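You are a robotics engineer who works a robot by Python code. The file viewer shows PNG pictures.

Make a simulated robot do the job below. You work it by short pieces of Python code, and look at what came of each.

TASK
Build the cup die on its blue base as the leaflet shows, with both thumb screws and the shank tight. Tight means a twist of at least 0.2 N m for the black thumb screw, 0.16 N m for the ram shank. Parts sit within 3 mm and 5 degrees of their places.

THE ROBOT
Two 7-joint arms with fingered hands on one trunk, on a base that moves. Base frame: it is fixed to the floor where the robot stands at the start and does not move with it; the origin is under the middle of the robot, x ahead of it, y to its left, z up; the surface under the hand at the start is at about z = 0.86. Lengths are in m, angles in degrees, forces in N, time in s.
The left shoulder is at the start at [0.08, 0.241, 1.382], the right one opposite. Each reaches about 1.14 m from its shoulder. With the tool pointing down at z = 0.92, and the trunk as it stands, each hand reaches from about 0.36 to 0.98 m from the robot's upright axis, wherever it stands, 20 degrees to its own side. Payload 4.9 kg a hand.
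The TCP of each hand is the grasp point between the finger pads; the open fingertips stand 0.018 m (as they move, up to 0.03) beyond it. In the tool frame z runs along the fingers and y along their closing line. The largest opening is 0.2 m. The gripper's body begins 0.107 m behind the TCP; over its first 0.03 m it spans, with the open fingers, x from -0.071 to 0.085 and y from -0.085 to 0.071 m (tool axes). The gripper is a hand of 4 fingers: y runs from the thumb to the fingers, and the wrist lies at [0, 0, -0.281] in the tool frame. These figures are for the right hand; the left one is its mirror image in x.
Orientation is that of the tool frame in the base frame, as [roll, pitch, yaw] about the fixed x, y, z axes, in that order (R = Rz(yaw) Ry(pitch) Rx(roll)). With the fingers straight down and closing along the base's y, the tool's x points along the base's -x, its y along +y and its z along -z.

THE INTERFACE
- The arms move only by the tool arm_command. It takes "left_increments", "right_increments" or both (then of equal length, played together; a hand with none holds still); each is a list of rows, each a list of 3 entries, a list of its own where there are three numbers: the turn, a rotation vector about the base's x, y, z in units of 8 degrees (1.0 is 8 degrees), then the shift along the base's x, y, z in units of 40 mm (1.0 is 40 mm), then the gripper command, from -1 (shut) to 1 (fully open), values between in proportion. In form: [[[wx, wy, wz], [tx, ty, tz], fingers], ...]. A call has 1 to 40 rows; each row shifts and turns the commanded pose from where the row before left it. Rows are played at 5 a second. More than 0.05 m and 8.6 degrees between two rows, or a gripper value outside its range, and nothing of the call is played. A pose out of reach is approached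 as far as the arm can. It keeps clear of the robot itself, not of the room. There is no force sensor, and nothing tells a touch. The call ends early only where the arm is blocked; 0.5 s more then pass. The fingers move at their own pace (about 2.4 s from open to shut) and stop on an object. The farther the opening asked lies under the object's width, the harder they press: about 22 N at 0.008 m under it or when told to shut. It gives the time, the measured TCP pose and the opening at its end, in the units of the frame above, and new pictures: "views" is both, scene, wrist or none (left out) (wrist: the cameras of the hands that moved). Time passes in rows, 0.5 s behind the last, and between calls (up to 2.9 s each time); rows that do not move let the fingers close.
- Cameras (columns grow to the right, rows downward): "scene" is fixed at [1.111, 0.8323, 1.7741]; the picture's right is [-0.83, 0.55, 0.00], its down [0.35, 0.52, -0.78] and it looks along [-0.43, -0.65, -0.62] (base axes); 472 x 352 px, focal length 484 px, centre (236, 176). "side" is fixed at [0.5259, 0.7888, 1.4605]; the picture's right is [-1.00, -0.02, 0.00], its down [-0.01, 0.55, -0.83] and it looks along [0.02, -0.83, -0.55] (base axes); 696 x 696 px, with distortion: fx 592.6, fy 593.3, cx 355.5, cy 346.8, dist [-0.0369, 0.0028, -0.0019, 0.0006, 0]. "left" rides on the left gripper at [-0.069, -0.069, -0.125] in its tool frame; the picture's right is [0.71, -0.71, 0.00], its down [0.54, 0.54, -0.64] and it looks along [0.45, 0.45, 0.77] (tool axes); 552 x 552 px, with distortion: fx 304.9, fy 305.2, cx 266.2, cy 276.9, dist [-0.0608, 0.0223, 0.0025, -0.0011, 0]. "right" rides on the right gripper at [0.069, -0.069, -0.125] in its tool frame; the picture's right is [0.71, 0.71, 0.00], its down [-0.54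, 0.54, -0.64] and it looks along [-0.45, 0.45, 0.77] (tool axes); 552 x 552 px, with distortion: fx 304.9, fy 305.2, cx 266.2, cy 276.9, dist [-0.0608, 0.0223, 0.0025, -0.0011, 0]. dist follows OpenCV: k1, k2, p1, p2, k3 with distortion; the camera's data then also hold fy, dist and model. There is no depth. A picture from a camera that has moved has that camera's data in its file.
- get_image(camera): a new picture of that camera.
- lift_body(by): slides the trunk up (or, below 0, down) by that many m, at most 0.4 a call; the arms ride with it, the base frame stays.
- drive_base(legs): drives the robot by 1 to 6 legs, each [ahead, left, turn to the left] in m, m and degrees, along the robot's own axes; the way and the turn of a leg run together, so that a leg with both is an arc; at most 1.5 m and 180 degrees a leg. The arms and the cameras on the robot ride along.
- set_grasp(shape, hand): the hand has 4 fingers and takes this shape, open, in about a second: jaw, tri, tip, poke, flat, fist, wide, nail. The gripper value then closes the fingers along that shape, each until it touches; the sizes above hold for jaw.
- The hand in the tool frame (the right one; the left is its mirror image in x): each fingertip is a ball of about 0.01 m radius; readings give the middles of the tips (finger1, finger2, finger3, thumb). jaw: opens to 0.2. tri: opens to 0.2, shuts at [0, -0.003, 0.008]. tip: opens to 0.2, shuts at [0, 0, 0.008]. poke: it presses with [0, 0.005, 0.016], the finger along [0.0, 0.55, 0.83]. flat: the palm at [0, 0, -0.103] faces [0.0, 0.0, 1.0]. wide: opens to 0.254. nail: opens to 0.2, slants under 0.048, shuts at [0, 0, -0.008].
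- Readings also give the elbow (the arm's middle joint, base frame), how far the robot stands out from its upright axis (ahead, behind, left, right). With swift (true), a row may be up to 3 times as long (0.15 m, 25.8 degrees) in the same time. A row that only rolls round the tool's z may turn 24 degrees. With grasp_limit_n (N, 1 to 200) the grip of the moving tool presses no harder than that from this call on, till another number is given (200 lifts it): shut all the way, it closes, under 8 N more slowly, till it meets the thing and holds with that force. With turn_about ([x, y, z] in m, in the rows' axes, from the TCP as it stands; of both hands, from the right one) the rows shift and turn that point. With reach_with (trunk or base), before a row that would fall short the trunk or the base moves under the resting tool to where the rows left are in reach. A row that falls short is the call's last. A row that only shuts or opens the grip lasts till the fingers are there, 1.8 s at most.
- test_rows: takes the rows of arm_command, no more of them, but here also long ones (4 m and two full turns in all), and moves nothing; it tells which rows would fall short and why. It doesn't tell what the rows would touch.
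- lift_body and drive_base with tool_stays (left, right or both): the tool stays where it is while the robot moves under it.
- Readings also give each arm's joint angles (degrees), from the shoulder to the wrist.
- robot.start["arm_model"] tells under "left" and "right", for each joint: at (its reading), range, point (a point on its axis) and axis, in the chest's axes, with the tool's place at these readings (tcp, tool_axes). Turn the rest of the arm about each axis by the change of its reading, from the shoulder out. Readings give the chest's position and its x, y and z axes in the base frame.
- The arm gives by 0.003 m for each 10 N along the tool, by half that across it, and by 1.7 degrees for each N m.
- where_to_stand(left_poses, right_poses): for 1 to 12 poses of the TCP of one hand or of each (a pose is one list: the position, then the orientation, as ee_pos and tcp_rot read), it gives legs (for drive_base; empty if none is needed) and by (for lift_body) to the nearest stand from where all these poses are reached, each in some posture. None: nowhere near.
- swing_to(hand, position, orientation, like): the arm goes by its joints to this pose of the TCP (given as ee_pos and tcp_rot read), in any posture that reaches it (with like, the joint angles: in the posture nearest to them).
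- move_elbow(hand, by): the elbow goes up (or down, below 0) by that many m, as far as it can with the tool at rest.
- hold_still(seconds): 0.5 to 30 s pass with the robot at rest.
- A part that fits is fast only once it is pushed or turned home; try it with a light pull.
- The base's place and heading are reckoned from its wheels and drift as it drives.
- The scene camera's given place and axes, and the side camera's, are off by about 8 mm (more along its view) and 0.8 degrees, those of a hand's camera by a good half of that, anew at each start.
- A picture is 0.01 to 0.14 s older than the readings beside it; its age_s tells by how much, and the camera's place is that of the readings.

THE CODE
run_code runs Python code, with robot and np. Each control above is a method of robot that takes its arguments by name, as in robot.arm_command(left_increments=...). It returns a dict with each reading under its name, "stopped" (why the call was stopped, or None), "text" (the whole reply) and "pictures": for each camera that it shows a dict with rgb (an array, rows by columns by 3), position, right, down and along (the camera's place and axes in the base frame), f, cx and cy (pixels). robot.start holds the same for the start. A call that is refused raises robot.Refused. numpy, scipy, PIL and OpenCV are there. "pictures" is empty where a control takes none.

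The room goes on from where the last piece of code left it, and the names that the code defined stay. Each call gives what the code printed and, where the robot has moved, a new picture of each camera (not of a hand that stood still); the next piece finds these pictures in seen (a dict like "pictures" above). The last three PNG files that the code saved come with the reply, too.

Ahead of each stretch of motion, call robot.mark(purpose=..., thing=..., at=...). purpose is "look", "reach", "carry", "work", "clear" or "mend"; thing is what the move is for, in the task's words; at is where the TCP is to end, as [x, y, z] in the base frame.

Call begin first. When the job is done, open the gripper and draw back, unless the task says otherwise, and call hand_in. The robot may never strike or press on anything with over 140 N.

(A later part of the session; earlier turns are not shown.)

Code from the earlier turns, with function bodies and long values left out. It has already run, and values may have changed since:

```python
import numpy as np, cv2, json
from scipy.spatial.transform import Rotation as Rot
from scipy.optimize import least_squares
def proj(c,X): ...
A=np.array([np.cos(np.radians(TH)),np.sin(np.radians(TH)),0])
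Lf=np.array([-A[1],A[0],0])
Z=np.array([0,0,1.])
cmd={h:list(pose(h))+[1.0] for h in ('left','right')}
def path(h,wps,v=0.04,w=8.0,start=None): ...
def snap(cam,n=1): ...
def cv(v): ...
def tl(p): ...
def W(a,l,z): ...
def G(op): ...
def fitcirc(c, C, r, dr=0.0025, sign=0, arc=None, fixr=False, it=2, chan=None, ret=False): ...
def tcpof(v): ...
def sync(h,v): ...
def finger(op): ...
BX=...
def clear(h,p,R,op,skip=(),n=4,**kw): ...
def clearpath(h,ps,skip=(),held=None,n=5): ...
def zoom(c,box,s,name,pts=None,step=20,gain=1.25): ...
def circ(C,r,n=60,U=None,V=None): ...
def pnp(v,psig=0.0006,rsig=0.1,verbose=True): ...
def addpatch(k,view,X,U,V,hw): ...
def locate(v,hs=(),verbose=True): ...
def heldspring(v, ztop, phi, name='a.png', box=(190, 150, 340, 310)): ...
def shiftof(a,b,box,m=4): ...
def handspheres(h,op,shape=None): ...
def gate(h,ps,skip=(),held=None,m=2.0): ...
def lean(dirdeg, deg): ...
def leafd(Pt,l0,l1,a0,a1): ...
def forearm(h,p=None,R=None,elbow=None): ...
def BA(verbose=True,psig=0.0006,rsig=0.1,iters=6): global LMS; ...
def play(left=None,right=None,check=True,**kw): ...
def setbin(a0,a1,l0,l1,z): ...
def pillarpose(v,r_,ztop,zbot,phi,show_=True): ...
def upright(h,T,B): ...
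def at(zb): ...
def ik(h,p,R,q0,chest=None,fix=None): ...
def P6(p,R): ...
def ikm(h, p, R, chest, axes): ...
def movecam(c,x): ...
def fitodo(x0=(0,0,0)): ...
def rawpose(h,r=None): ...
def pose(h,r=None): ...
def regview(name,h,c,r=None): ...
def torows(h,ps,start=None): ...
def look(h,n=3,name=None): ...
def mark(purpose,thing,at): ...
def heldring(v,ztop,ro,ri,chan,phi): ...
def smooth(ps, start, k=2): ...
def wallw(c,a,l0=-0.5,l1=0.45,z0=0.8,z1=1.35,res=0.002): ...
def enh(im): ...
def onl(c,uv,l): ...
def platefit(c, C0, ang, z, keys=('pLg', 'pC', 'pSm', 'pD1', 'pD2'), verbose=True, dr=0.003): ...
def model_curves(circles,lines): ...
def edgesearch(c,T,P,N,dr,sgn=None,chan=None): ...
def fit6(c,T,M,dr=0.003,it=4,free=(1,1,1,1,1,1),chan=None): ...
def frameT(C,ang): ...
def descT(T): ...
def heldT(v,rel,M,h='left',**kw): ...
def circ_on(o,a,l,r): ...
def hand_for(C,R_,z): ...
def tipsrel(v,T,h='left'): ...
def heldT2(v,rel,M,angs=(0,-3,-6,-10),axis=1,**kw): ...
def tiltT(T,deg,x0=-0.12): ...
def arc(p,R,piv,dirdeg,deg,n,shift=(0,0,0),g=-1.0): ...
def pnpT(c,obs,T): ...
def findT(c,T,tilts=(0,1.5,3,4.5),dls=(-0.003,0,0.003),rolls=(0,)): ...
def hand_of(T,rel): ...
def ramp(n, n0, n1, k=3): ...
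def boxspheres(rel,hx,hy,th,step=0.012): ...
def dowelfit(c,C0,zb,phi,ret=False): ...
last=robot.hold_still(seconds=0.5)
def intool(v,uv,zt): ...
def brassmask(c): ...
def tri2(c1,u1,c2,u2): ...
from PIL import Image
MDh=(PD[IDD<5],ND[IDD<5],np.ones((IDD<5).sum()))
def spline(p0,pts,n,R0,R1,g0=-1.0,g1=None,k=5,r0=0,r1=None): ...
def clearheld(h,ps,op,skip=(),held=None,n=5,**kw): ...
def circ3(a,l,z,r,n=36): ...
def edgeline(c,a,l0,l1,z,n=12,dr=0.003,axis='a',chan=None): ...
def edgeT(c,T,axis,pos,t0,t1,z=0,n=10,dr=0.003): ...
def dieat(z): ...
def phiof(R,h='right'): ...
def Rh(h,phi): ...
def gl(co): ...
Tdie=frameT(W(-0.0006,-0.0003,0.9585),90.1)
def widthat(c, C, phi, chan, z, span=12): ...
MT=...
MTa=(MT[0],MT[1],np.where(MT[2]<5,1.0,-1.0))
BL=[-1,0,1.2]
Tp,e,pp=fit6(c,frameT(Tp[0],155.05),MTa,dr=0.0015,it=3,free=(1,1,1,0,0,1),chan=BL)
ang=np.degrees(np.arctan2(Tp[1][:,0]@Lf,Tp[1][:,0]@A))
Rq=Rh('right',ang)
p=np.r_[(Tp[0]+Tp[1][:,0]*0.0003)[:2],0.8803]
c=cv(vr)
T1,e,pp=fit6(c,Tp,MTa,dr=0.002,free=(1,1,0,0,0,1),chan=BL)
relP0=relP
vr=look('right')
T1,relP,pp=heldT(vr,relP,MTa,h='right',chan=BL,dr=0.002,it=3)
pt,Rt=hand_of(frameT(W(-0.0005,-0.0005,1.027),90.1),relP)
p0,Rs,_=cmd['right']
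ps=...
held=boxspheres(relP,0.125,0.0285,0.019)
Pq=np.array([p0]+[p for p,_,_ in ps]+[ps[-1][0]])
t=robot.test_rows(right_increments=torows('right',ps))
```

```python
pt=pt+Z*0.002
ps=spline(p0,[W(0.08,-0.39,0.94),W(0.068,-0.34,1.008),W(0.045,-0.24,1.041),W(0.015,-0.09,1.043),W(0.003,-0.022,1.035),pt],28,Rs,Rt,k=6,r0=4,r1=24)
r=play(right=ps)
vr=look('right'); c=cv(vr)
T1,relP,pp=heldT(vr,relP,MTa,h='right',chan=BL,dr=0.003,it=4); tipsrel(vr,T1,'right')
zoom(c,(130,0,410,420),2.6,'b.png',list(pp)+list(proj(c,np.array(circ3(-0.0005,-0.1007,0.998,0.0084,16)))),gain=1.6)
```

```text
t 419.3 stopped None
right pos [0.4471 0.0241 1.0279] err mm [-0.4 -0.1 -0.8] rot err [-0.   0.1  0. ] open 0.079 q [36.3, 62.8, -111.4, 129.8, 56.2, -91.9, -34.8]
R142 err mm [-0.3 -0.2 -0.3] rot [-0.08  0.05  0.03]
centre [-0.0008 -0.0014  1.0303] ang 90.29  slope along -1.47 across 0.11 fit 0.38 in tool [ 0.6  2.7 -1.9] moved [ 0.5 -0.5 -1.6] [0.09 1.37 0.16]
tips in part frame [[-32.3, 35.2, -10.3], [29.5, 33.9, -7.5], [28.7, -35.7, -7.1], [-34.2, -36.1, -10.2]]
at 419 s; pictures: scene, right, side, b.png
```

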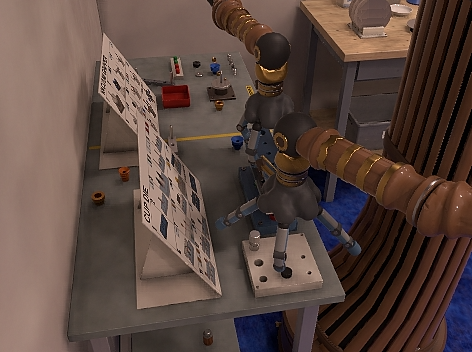

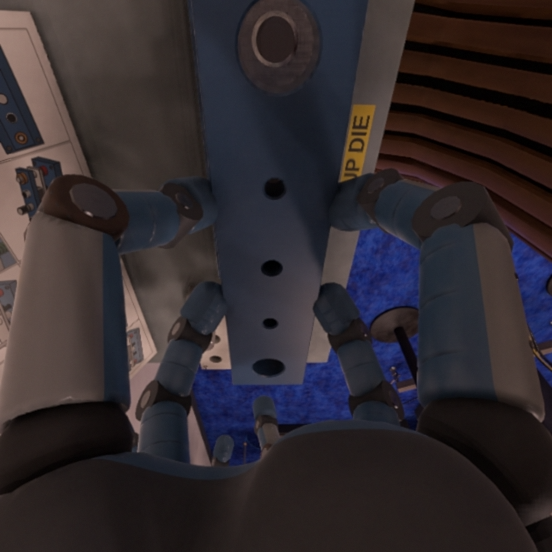

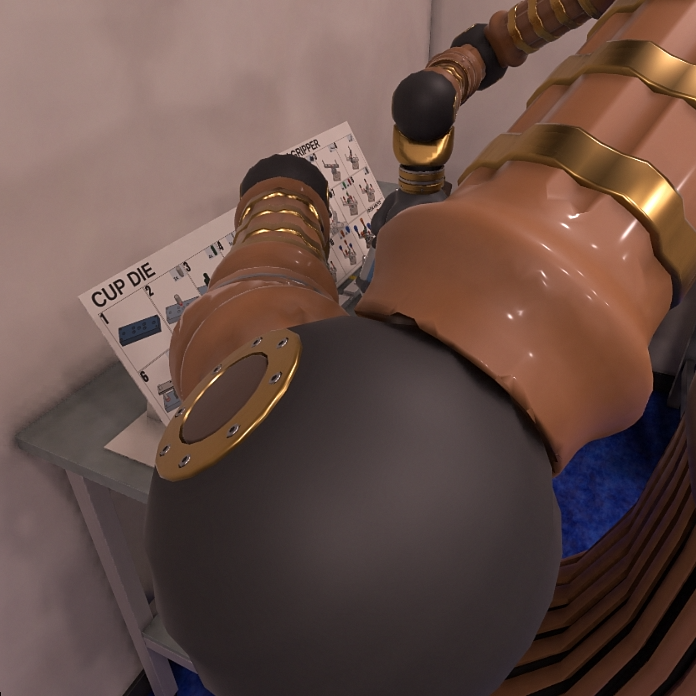

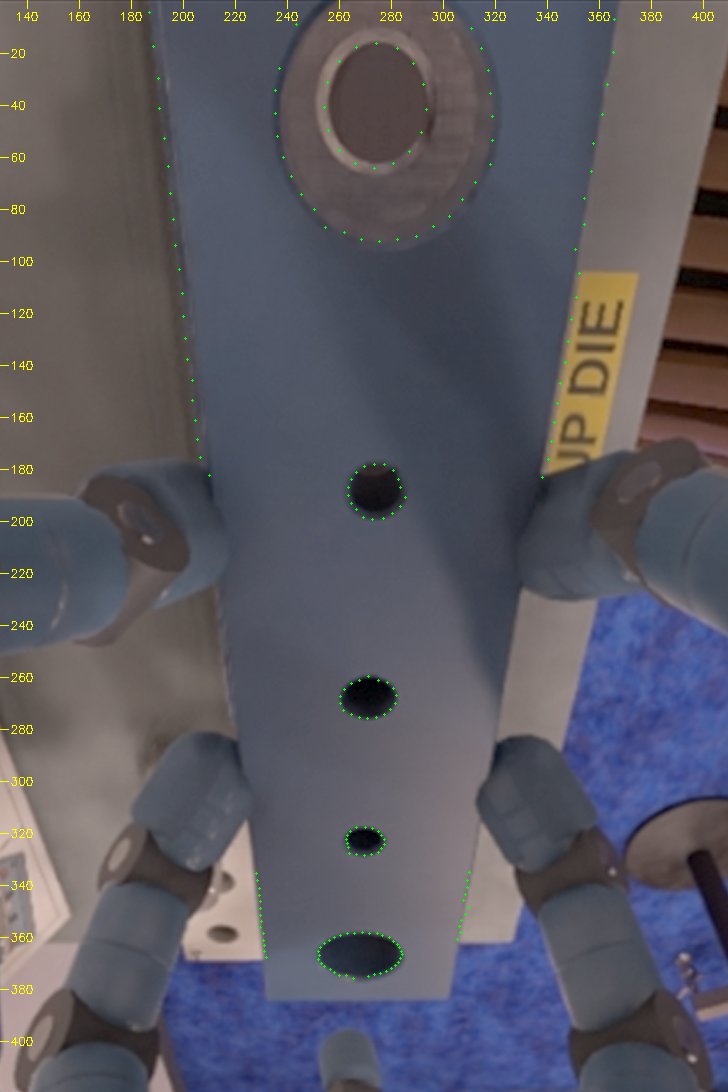

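```python
_,r141,_=heldT('R141',relP0,MTa,h='right',chan=BL,dr=0.004,it=5)
MT0=(MT[0],MT[1],np.zeros(len(MT[0])))
T1,relP,pp=heldT(vr,r141,MT0,h='right',dr=0.0015,it=3)
T1b,relPb,ppb=heldT('R141',r141,MT0,h='right',dr=0.0015,it=3)
zoom(c,(130,0,410,420),2.6,'b.png',list(pp),gain=1.6)
```

```text
centre [ 0.0774 -0.3983  0.8962] ang 154.71  slope along -0.54 across -0.28 fit 0.28 in tool [ 0.   3.3 -0.3] moved [-1.6  2.3 -0.1] [-0.3   0.54 -0.42]
numpy/_core/fromnumeric.py:3860: RuntimeWarning: Mean of empty slice.
  return _methods._mean(a, axis=axis, dtype=dtype,
numpy/_core/_methods.py:144: RuntimeWarning: invalid value encountered in scalar divide
  ret = ret.dtype.type(ret / rcount)
centre [-0.0008 -0.0006  1.0287] ang 90.13  slope along -0.10 across -0.02 fit nan in tool [ 0.   3.3 -0.3] moved [-0. -0.  0.] [-0.  0.  0.]
centre [ 0.0774 -0.3983  0.8962] ang 154.71  slope along -0.54 across -0.28 fit nan in tool [ 0.   3.3 -0.3] moved [0. 0. 0.] [0. 0. 0.]
at 419 s; pictures: b.png
```

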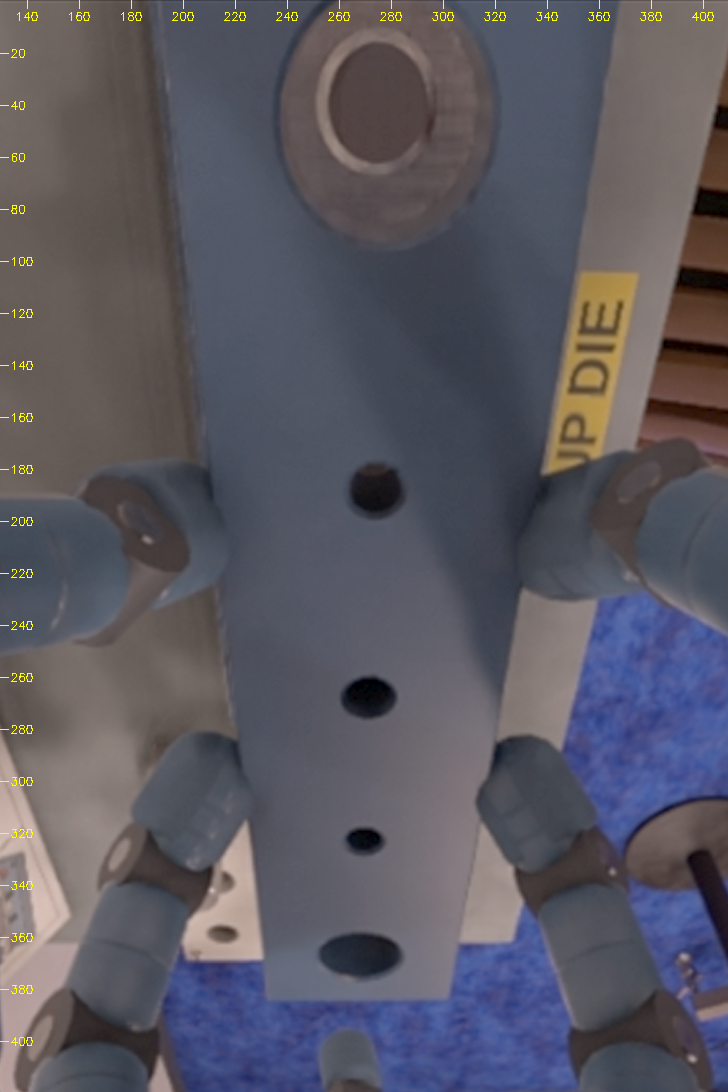

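```python
MT0=(MT[0],MT[1],None); CH2=[-0.3,0.3,0.9]
T1,relP,pp=heldT(vr,r141,MT0,h='right',dr=0.0015,it=3,chan=CH2)
assert np.linalg.norm(relP[0]-r141[0])<0.003
sync('right',vr)
def topat(z,a=-0.0006,l=-0.0005,ang=90.1): return hand_of(frameT(W(a,l,z),ang),relP)
p1,R1=topat(1.02); p2,_=topat(0.9835)
print(np.round((tl(p1)-tl(cmd['right'][0]))*1000,1),np.degrees(Rot.from_matrix(R1@cmd['right'][1].T).as_rotvec()))
ps=path('right',[dict(p=p1,R=R1,n=2),dict(p=p2,n=7)])
r=play(right=ps)
vr=look('right'); c=cv(vr)
T1,relP,pp=heldT(vr,relP,MT0,h='right',dr=0.0015,it=3,chan=CH2); tipsrel(vr,T1,'right')
zoom(c,(130,0,410,440),2.6,'b.png',list(pp),gain=1.6)
```

```text
centre [-0.0009 -0.0004  1.0289] ang 90.03  slope along -0.65 across 0.36 fit 0.31 in tool [-0.   3.5 -0.5] moved [-0.1  0.2 -0.2] [ 0.38  0.56 -0.1 ]
[ 0.3 -0.1 -8.9] [ 0.446  -0.5969  0.0724]
t 422.2 stopped None
right pos [0.4487 0.0237 0.9848] err mm [ 1.3 -0.3  1.8] rot err [ 0.1  0.3 -0.1] open 0.079 q [37.5, 60.8, -116.0, 126.3, 51.8, -87.6, -36.8]
R143 err mm [ 0.9 -0.1  1.5] rot [ 0.16  0.3  -0.04]
centre [ 0.0003 -0.0008  0.9853] ang 89.98  slope along 0.02 across -0.22 fit 0.21 in tool [ 0.1  3.4 -0.8] moved [ 0.2 -0.1 -0.3] [-0.56  0.01 -0.08]
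tips in part frame [[-33.5, 34.9, -8.5], [28.5, 34.0, -6.6], [28.1, -35.6, -6.6], [-34.9, -36.3, -8.8]]
at 422 s; pictures: scene, right, side, b.png
```

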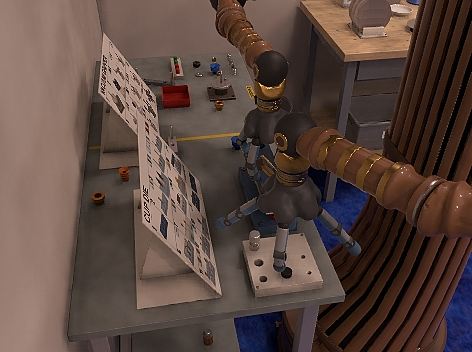

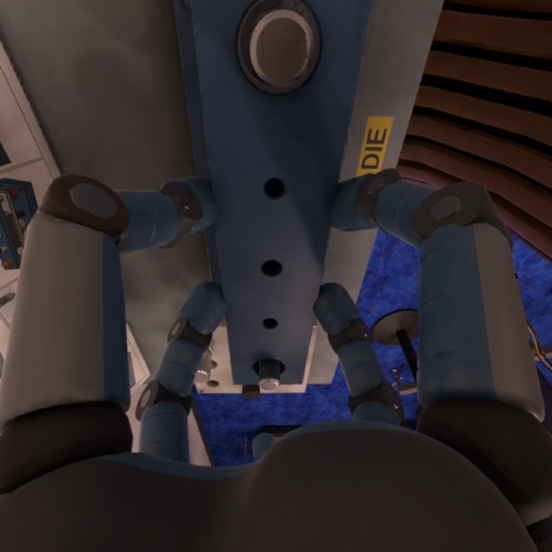

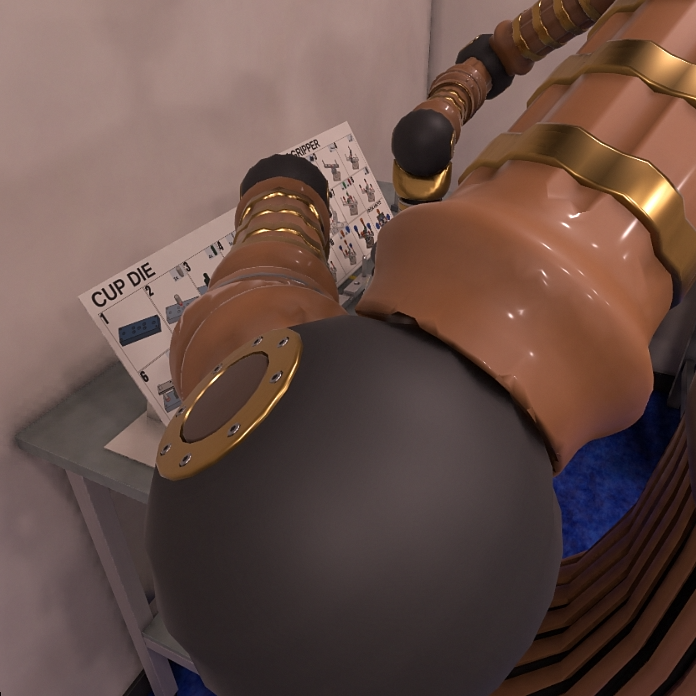

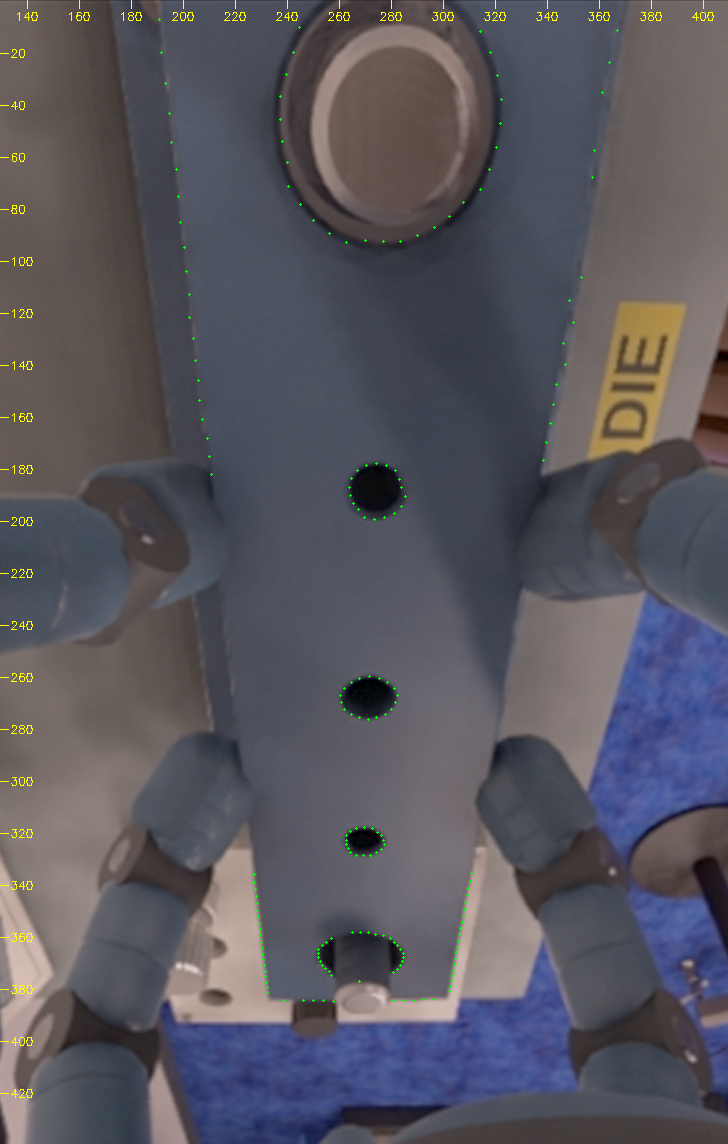

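```python
def pillars(v):
    c=cv(v)
    C,r_,e,pp1=fitcirc(c,W(-0.0005,-0.1007,0.998),0.0084,0.0012,arc=(0,360),it=3,ret=True)
    e1,u3=edgeline(c,0.0075,0.099,0.099,0.992,n=1,dr=0.002); e2,u4=edgeline(c,-0.0085,0.099,0.099,0.992,n=1,dr=0.002)
    C2,r2,e3,pp2=fitcirc(c,W(-0.0005,0.0995,0.998),0.0065,0.0015,it=3,ret=True)
    print(v,'thick',np.round(tl(C)*1000,1),round(r_*1000,2),round(e*1000,2),'thin sides',np.round(np.r_[e1,e2]*1000,1),'mid',np.round((e1+e2)*500,2),'top',np.round(tl(C2)*1000,1),round(r2*1000,1))
    return C,C2,list(pp1)+list(pp2)+u3+u4
for v_ in ('R134','R135','R137'):
    pillars(v_); T2,e,_=fit6(cv(v_),Tdie,MDh,dr=0.002,free=(1,1,0,0,0,1)); print('   die',descT(T2))
C,C2,pp=pillars(vr)
for x in (0.1,-0.1): print(x,np.round(tl(T1[0]+T1[1][:,0]*x)*1000,1))
zoom(c,(225,0,335,110),8,'a.png',pp+list(proj(c,np.array(circ3(*tl(T1[0]-T1[1][:,0]*0.1),0.0148)))),gain=1.7)
zoom(c,(235,345,305,400),12,'b.png',pp+list(proj(c,np.array(circ3(*tl(T1[0]+T1[1][:,0]*0.1),0.0127)))),gain=1.7)
```

```text
R134 thick [  -0.5 -100.2  998. ] 9.02 0.11 thin sides [ 6.2 -9.8] mid [-1.77] top [ -1.2  98.8 998. ] 7.5
   die centre [-0.0012 -0.0004  0.9585] ang 89.98  slope along 0.00 across 0.00
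R135 thick [ -1.  -99.7 998. ] 9.1 0.1 thin sides [ 6.  -9.8] mid [-1.87] top [ -1.4 100.7 998. ] 7.7
   die centre [-0.0012  0.0013  0.9585] ang 90.20  slope along 0.00 across 0.00
R137 thick [  -0.8 -100.7  998. ] 9.27 0.14 thin sides [ 6.7 -9.2] mid [-1.23] top [ -0.7 100.3 998. ] 7.6
   die centre [-0.0007  0.0007  0.9585] ang 90.29  slope along 0.00 across 0.00
R143 thick [  -0.4 -100.3  998. ] 8.37 0.04 thin sides [ 8.4 -8.2] mid [0.07] top [  0.2  99.4 998. ] 7.6
0.1 [  0.3  99.2 985.3]
-0.1 [   0.3 -100.8  985.3]
at 422 s; pictures: a.png, b.png
```

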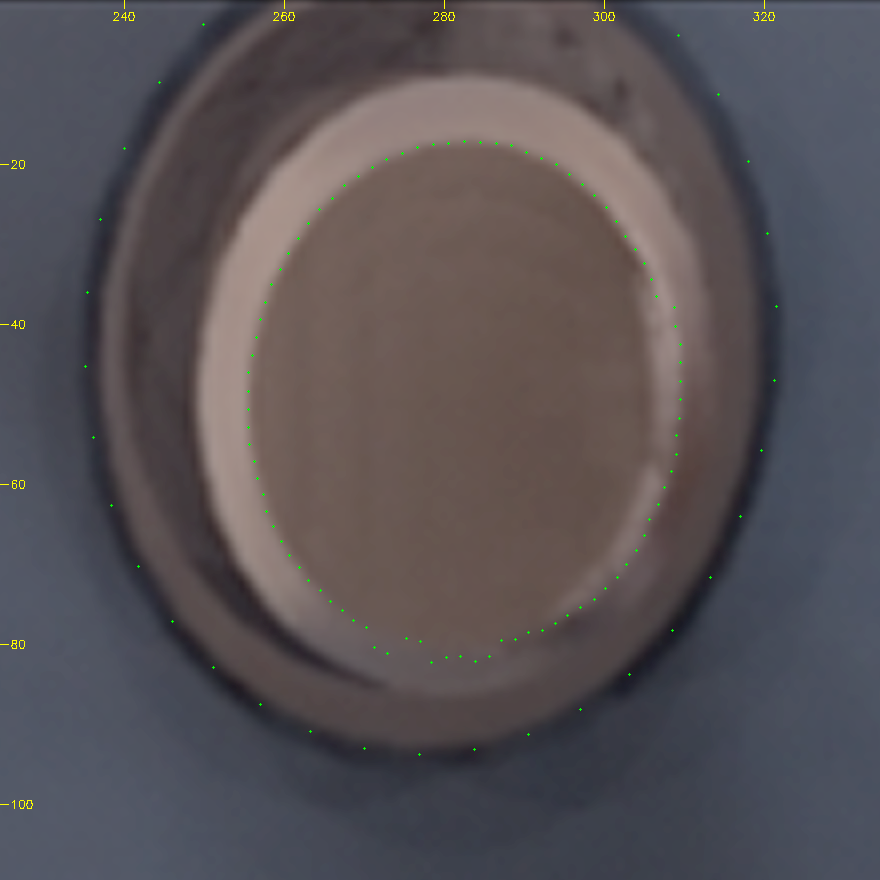

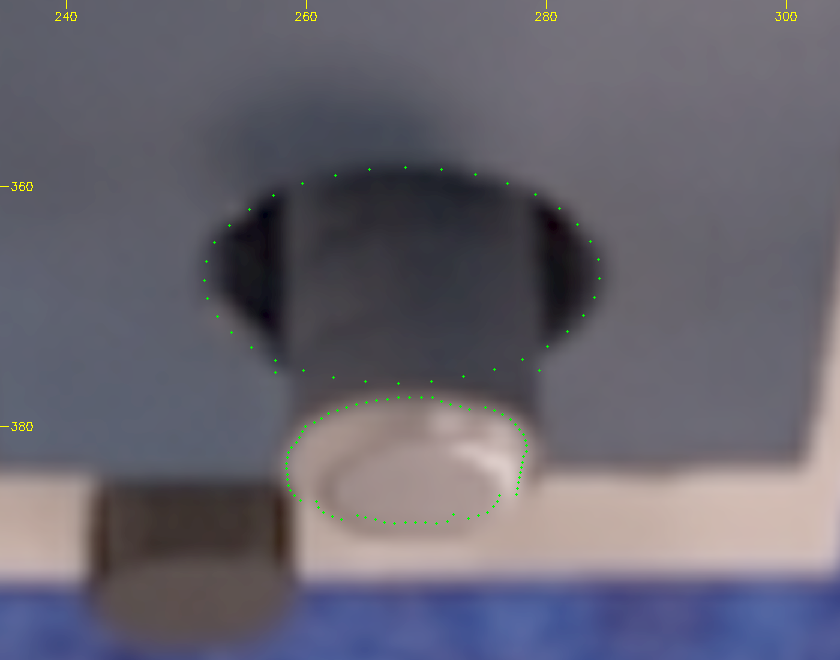

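```python
d=-0.00035*A+0.00075*Lf-Z*0.0055
r=play(right=path('right',[dict(d=d,n=3)]))
vr=look('right'); c=cv(vr)
T1,relP,pp=heldT(vr,relP,MT0,h='right',dr=0.0015,it=3,chan=CH2)
C,C2,pp=pillars(vr)
for x in (0.1,-0.1): print(x,np.round(tl(T1[0]+T1[1][:,0]*x)*1000,1))
zoom(c,(225,0,335,110),8,'a.png',pp+list(proj(c,np.array(circ3(*tl(T1[0]-T1[1][:,0]*0.1),0.0148)))),gain=1.7)
```

```text
t 423.9 stopped None
right pos [0.4482 0.0241 0.9787] err mm [ 0.8 -0.7  1.2] rot err [ 0.1  0.3 -0.1] open 0.079 q [37.4, 60.5, -116.4, 125.6, 51.3, -87.2, -37.0]
R144 err mm [ 1.  -0.1  0.9] rot [ 0.15  0.31 -0.12]
centre [ 0.0001 -0.      0.9792] ang 89.92  slope along -0.03 across -0.32 fit 0.19 in tool [ 0.1  3.4 -0.7] moved [-0.  0.  0.] [-0.1   0.02  0.01]
R144 thick [  -0.4 -100.   998. ] 9.15 0.1 thin sides [ 7.4 -8.7] mid [-0.63] top [ -0.6  99.2 998. ] 8.1
0.1 [  0.2 100.  979.1]
-0.1 [  -0.1 -100.   979.2]
at 424 s; pictures: scene, right, side, a.png
```

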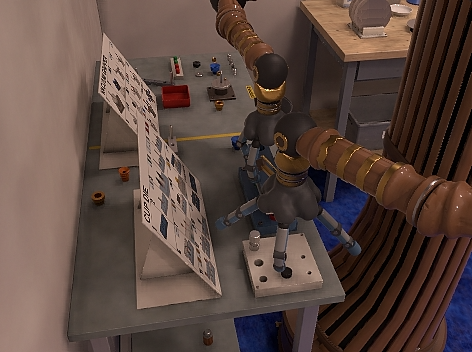

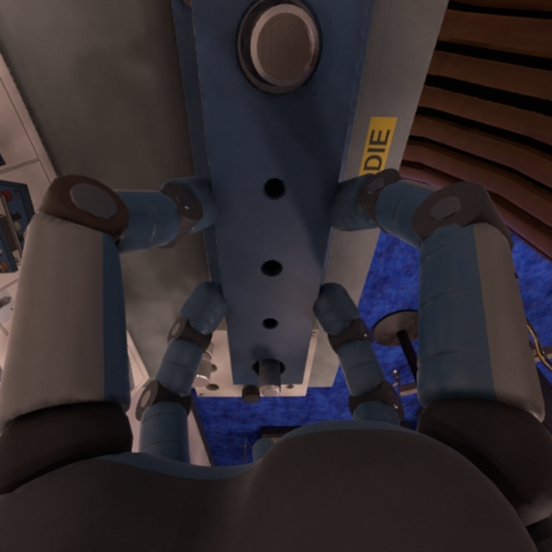

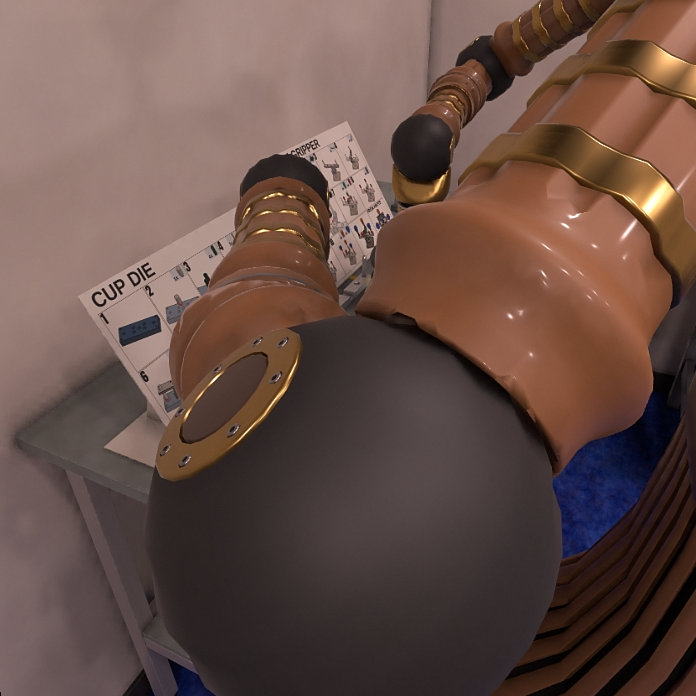

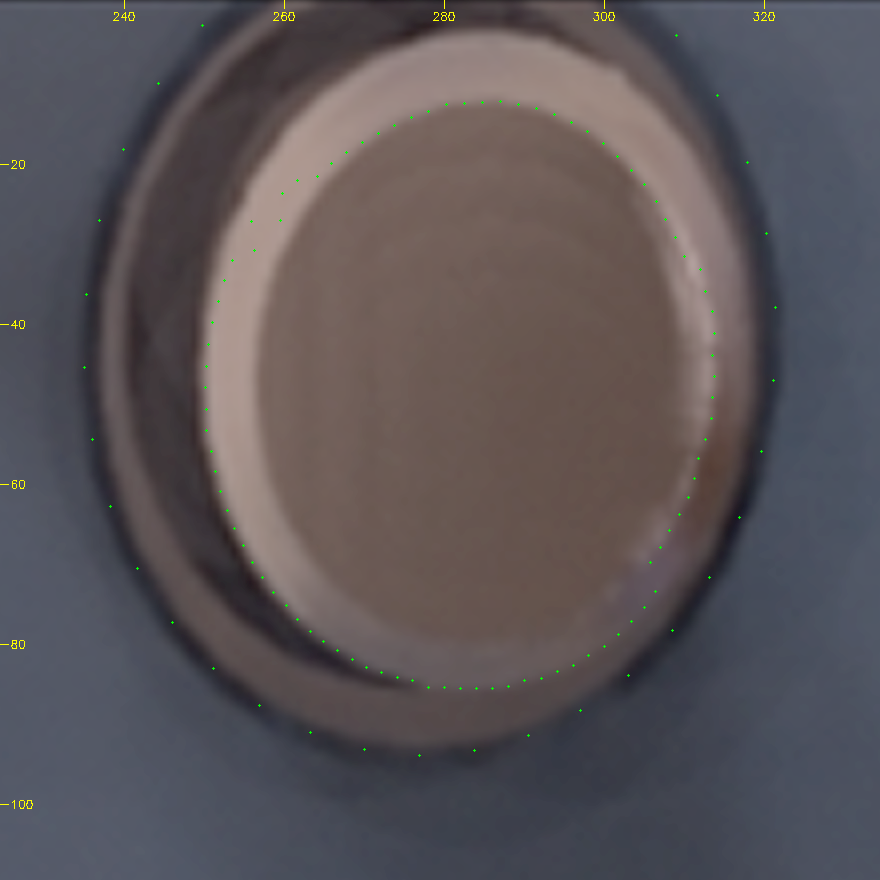

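```python
def pillars(v):
    c=cv(v)
    C,r_,e,pp1=fitcirc(c,W(-0.0005,-0.1005,0.998),0.0081,0.001,arc=(0,360),it=3,ret=True,sign=1)
    e1,u3=edgeline(c,0.0075,0.099,0.099,0.992,n=1,dr=0.002); e2,u4=edgeline(c,-0.0085,0.099,0.099,0.992,n=1,dr=0.002)
    print(v,'thick',np.round(tl(C)*1000,1),round(r_*1000,2),round(e*1000,2),'thin sides',np.round(np.r_[e1,e2]*1000,1),'mid',np.round((e1+e2)*500,2))
    return C,None,list(pp1)+u3+u4
for v_ in ('R134','R135','R137','R143'): pillars(v_)
C,_,pp=pillars(vr)
zoom(c,(225,0,335,110),6,'a.png',pp,gain=1.7)
zoom(c,(235,345,305,400),10,'b.png',pp+list(proj(c,np.array(circ3(*tl(T1[0]+T1[1][:,0]*0.1),0.0127)))),gain=1.7)
```

```text
R134 thick [  -1.6 -100.3  998. ] 8.16 0.03 thin sides [ 6.2 -9.8] mid [-1.77]
R135 thick [ -2.  -99.5 998. ] 8.22 0.03 thin sides [ 6.  -9.8] mid [-1.87]
R137 thick [ -1.3 -99.9 998. ] 8.22 0.03 thin sides [ 6.7 -9.2] mid [-1.23]
R143 thick [  -0.1 -100.6  998. ] 8.08 0.07 thin sides [ 8.4 -8.2] mid [0.07]
R144 thick [  -1.  -100.8  998. ] 8.23 0.02 thin sides [ 7.4 -8.7] mid [-0.63]
at 424 s; pictures: a.png, b.png
```

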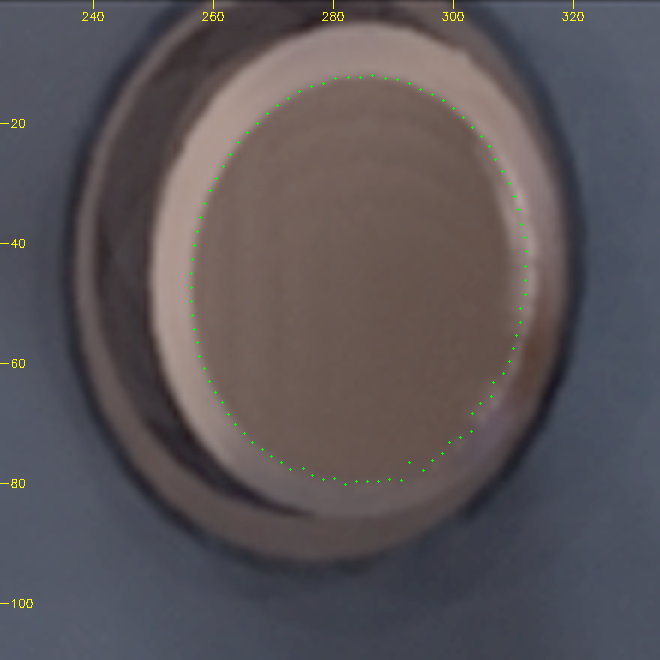

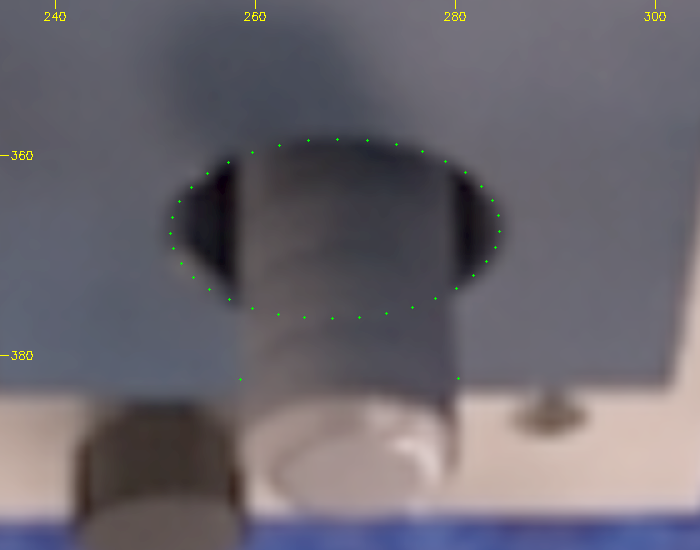

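```python
d=-0.00055*A-0.0006*Lf
r=play(right=path('right',[dict(d=d-Z*0.0003,n=1),dict(d=-Z*0.0037,n=3)]))
vr=look('right'); c=cv(vr)
T1,rel2,pp=heldT(vr,relP,MT0,h='right',dr=0.0015,it=3,chan=CH2)
C,C2,pp=pillars(vr)
for x in (0.1,-0.1): print(x,np.round(tl(T1[0]+T1[1][:,0]*x)*1000,1))
zoom(c,(225,0,335,110),6,'a.png',pp+list(proj(c,np.array(circ3(*tl(T1[0]-T1[1][:,0]*0.1),0.0148)))),gain=1.7)
```

```text
t 425.6 stopped None
right pos [0.4511 0.0259 0.9846] err mm [ 4.5  1.4 11.1] rot err [ 0.3 -0.   0.7] open 0.0671 q [37.4, 60.9, -116.1, 126.1, 51.5, -87.1, -37.5]
R145 err mm [ 2.4  2.7 10.9] rot [ 0.25 -0.15  0.76]
centre [0.0006 0.0011 0.9845] ang 91.71  slope along 0.76 across 1.53 fit 1.01 in tool [ 1.   2.8 -0.1] moved [ 0.9 -0.6  0.6] [ 2.24 -0.49  0.92]
R145 thick [ -0.9 -99.8 998. ] 8.26 0.11 thin sides [ 8.7 -6.6] mid [1.03]
0.1 [ -2.3 101.1 985.9]
-0.1 [  3.6 -98.8 983.2]
at 426 s; pictures: scene, right, side, a.png
```

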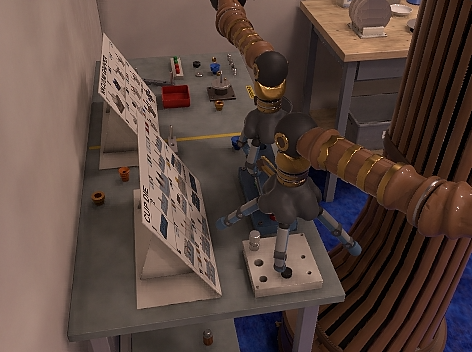

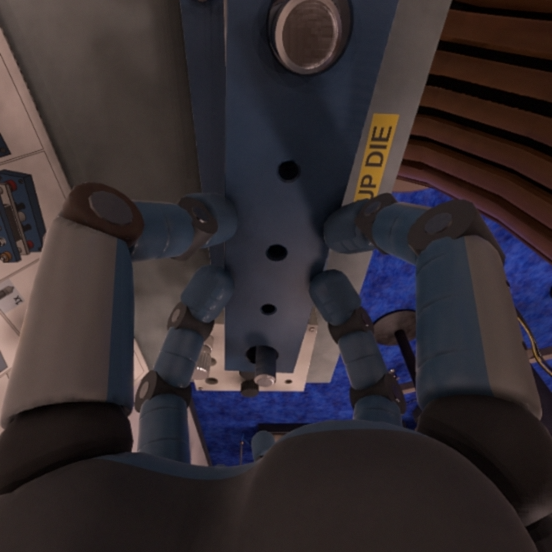

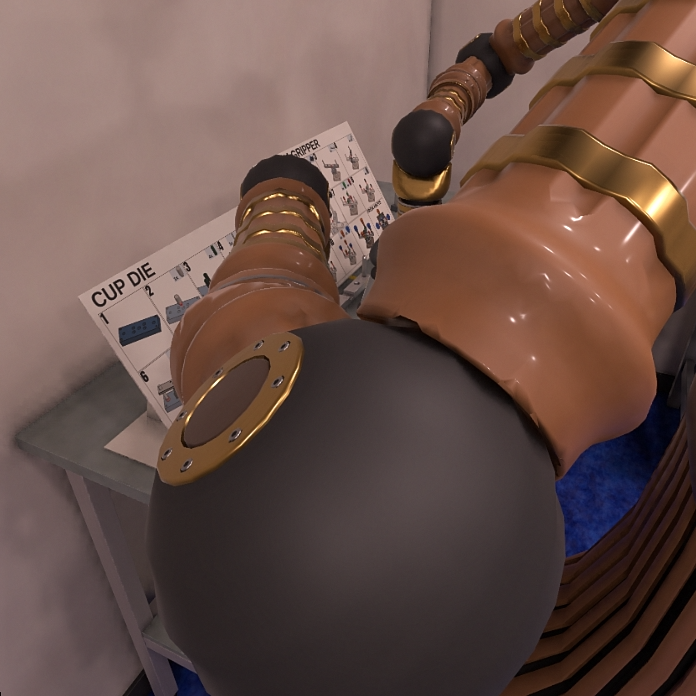

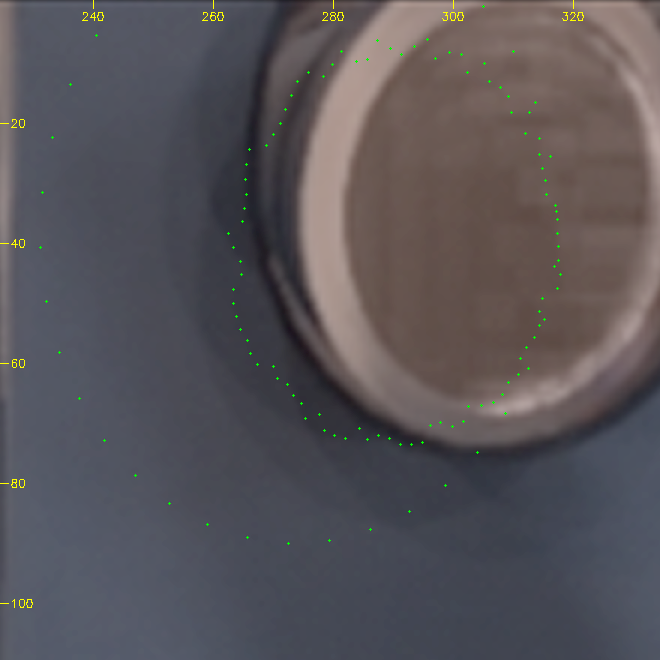

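```python
vr=look('right',5); c=cv(vr)
print(last['right_fingertips'])
zoom(c,(130,0,430,440),2.6,'a.png',list(proj(c,np.array(circ3(-0.0008,-0.1005,0.998,0.0082,16)+circ3(-0.0006,0.0995,0.998,0.0065,12)))),gain=1.6)
sc=snap('scene',6); zoom(sc,(215,100,330,260),7,'b.png',None,gain=1.5)
Image.fromarray(np.hstack([cv('R144')['rgb'],c['rgb']])).save('c.png')
```

```text
R146 err mm [ 2.4  2.7 10.9] rot [ 0.25 -0.15  0.76]
[[0.0401, 0.0147, 0.0048], [0.0111, 0.0371, 0.0043], [-0.0307, -0.0124, 0.0017], [0.0, -0.0364, 0.0053]]
at 426 s; pictures: a.png, b.png, c.png
```

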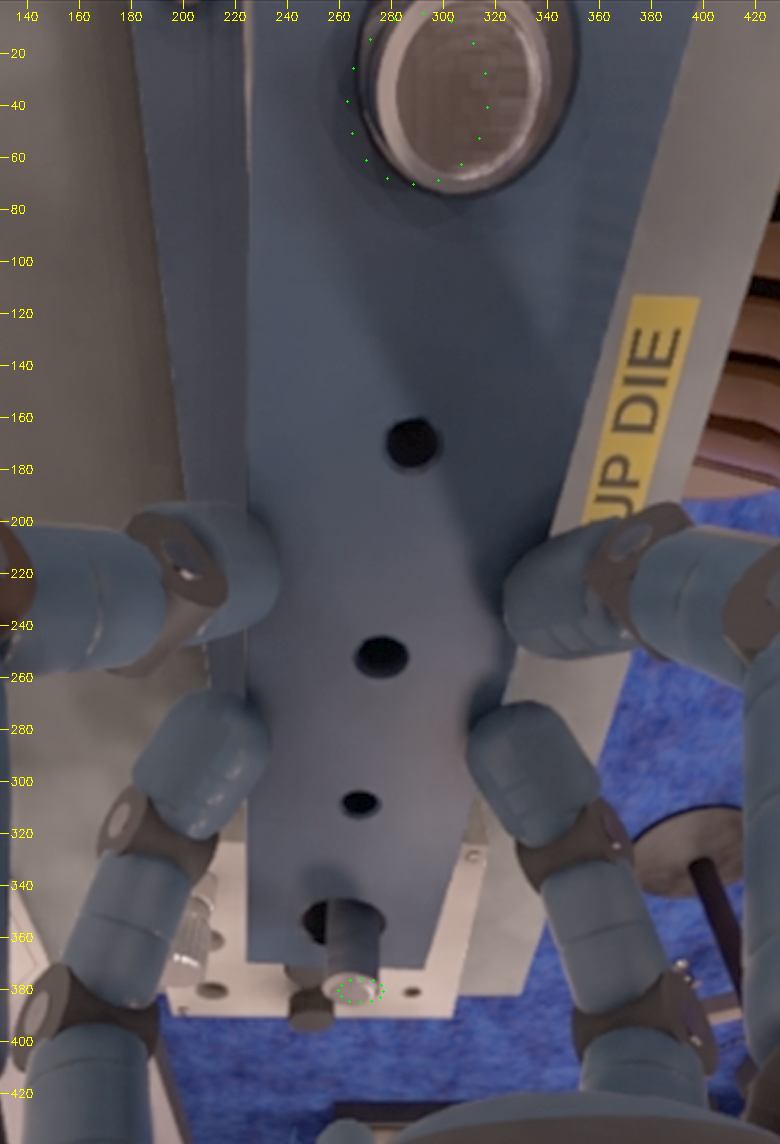

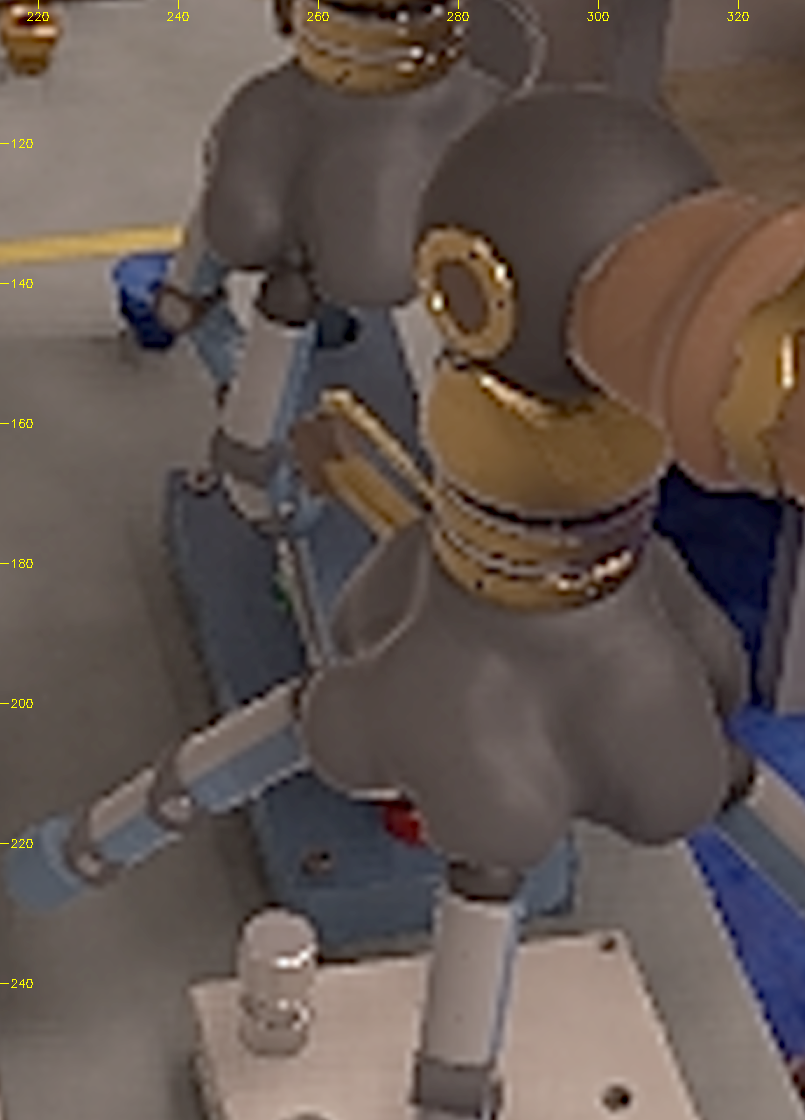

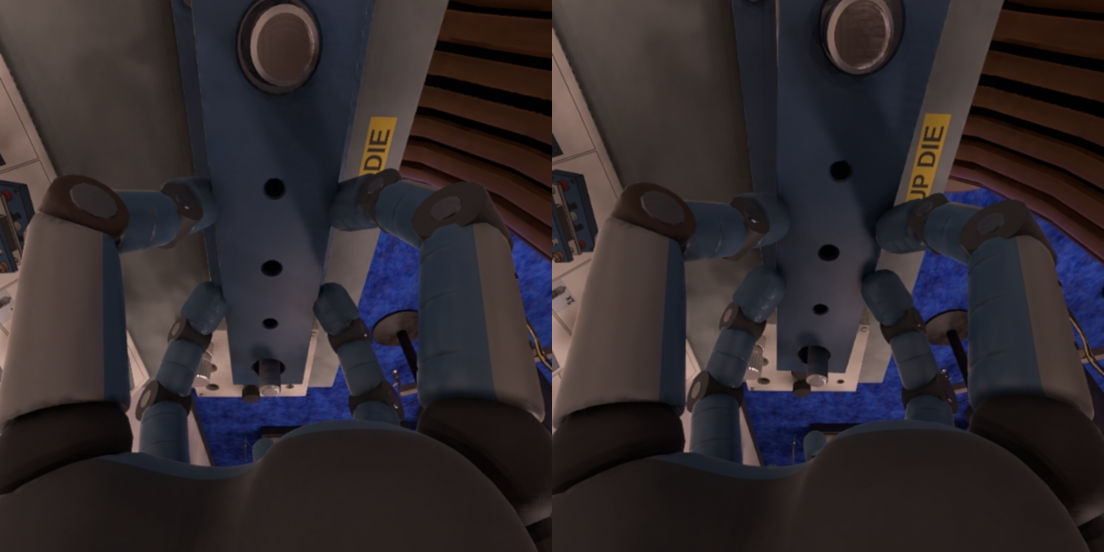

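```python
p,R,g=cmd['right']
p2=p+Z*0.007
ps=[(p+Z*0.004,R,G(0.085)),(p2,R,G(0.106)),(p2,R,G(0.106))]
mark('mend','top plate',p2)
r=play(right=ps)
vr=look('right',5); c=cv(vr)
print(last['right_fingertips'])
zoom(c,(130,0,430,440),2.6,'a.png',list(proj(c,np.array(circ3(-0.0008,-0.1005,0.998,0.0082,16)+circ3(-0.0006,0.0995,0.998,0.0065,12)))),gain=1.6)
```

```text
t 426.7 stopped None
right pos [0.4462 0.0248 0.9806] err mm [-0.4  0.3  0.1] rot err [ 0.2  0.4 -0.1] open 0.108 q [37.6, 60.6, -116.4, 126.1, 51.5, -87.4, -36.8]
R147 err mm [-0.2 -0.   0.3] rot [ 0.17  0.32 -0.1 ]
[[0.066, -0.0015, 0.0084], [-0.0012, 0.0624, 0.0079], [-0.0651, -0.0002, 0.0087], [0.0, -0.063, 0.0075]]
at 427 s; pictures: scene, right, side, a.png
```

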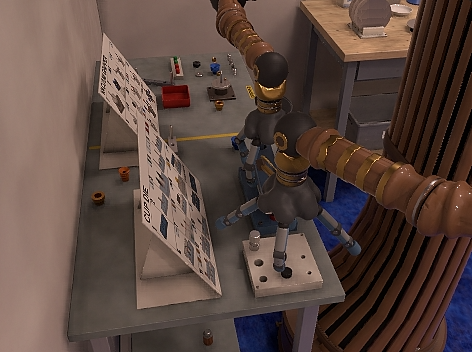

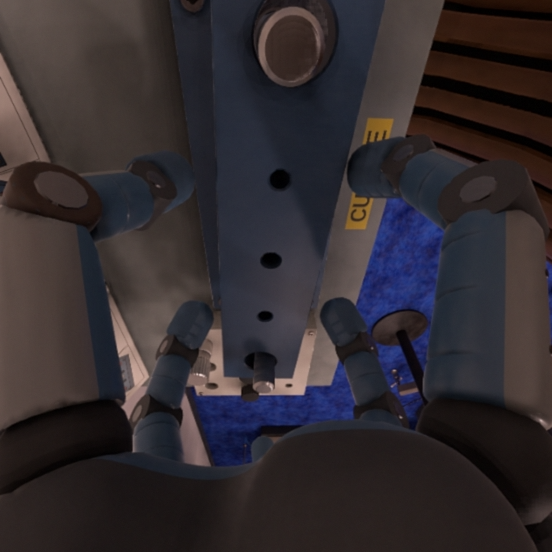

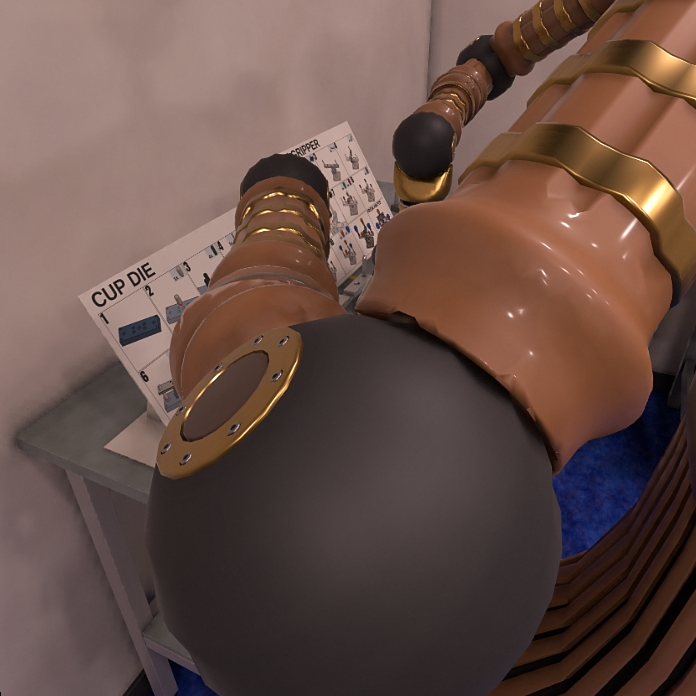

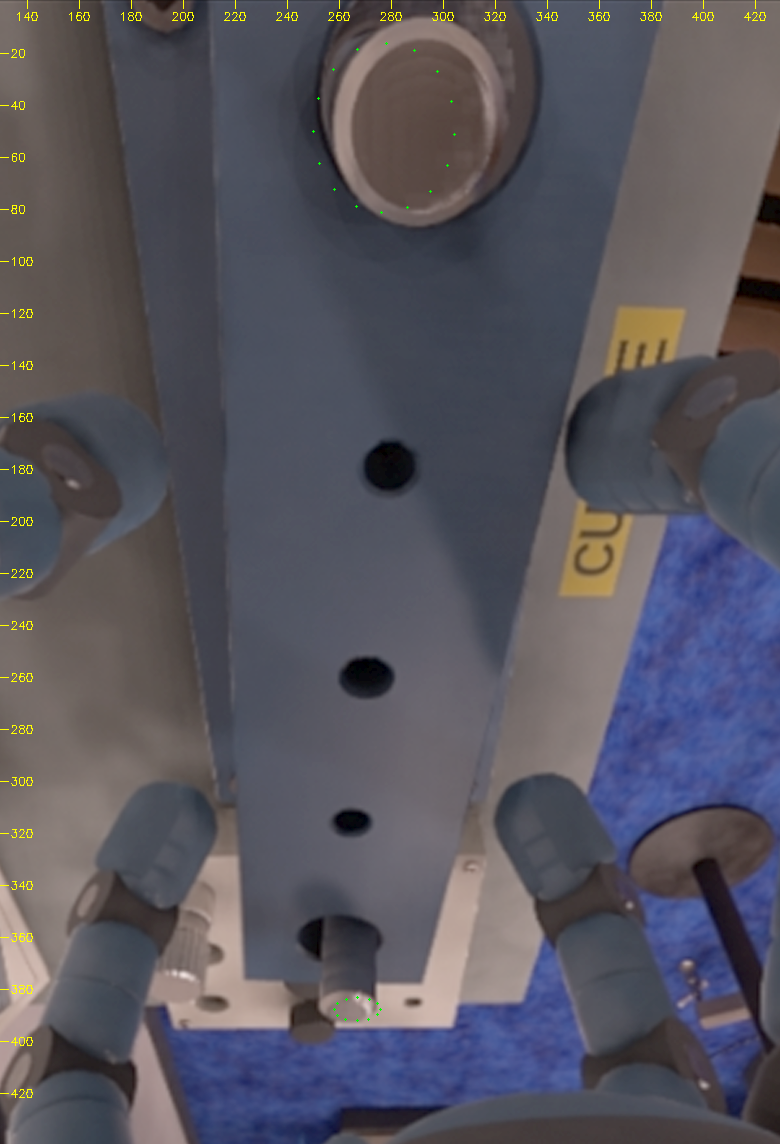

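```python
obs={(-0.047,0,0):(279.5,179.5),(0,0,0):(270.5,260),(0.047,0,0):(264.8,315.7),(0.125,0.0285,0):(224,376.5),(0.125,-0.0285,0):(292.5,377.5),(-0.1,0,0):(294.5,32)}
def resid(x):
    T=frameT(W(x[0],x[1],x[2]),x[3]); return np.concatenate([proj(c,T[0]+T[1]@np.array(k))-np.array(v) for k,v in obs.items()])
s=least_squares(resid,[0,0,0.9775,88],x_scale=[.001,.001,.001,1]); print(s.x,np.round(s.fun,1))
T1,e,pp=fit6(c,frameT(W(*s.x[:3]),s.x[3]),MT0,dr=0.0015,it=3,chan=CH2); print(descT(T1),e)
def pillars(v,g1=(-0.0005,-0.1005),g2=-0.0005,dr=0.001):
    c=cv(v)
    C,r_,e,pp1=fitcirc(c,W(*g1,0.998),0.0081,dr,arc=(0,360),it=4,ret=True,sign=1)
    e1,u3=edgeline(c,g2+0.008,0.099,0.099,0.992,n=1,dr=0.0015); e2,u4=edgeline(c,g2-0.008,0.099,0.099,0.992,n=1,dr=0.0015)
    print(v,'thick',np.round(tl(C)*1000,1),round(r_*1000,2),round(e*1000,2),'thin sides',np.round(np.r_[e1,e2]*1000,1),'mid',np.round((e1+e2)*500,2))
    return C,(e1+e2)[0]/2,list(pp1)+u3+u4
C,_,pp2=pillars(vr,(-0.0045,-0.1005),0.002)
for x in (0.1,-0.1): print(x,np.round(tl(T1[0]+T1[1][:,0]*x)*1000,1))
tipsrel(vr,T1,'right')
zoom(c,(130,0,430,440),2.6,'a.png',list(pp)+pp2,gain=1.6)
```

```text
[-0.0018 -0.0022  0.9735 86.5707] [ -0.   -1.5   0.7  -3.    0.5  -3.2  68.3  -1.3 -67.8  -4.2  -0.6   7.8]
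centre [-0.0013 -0.0035  0.9784] ang 86.52  slope along -0.54 across -0.71 0.21322651882023982
R147 thick [  -5.1 -100.9  998. ] 8.22 0.02 thin sides [10.3 -6.1] mid [2.1]
0.1 [  4.8  96.3 977.4]
-0.1 [  -7.4 -103.3  979.3]
tips in part frame [[-49.9, 40.2, -6.5], [42.7, 44.5, -3.4], [50.1, -44.6, -5.9], [-40.2, -49.5, -7.4]]
at 427 s; pictures: a.png
```

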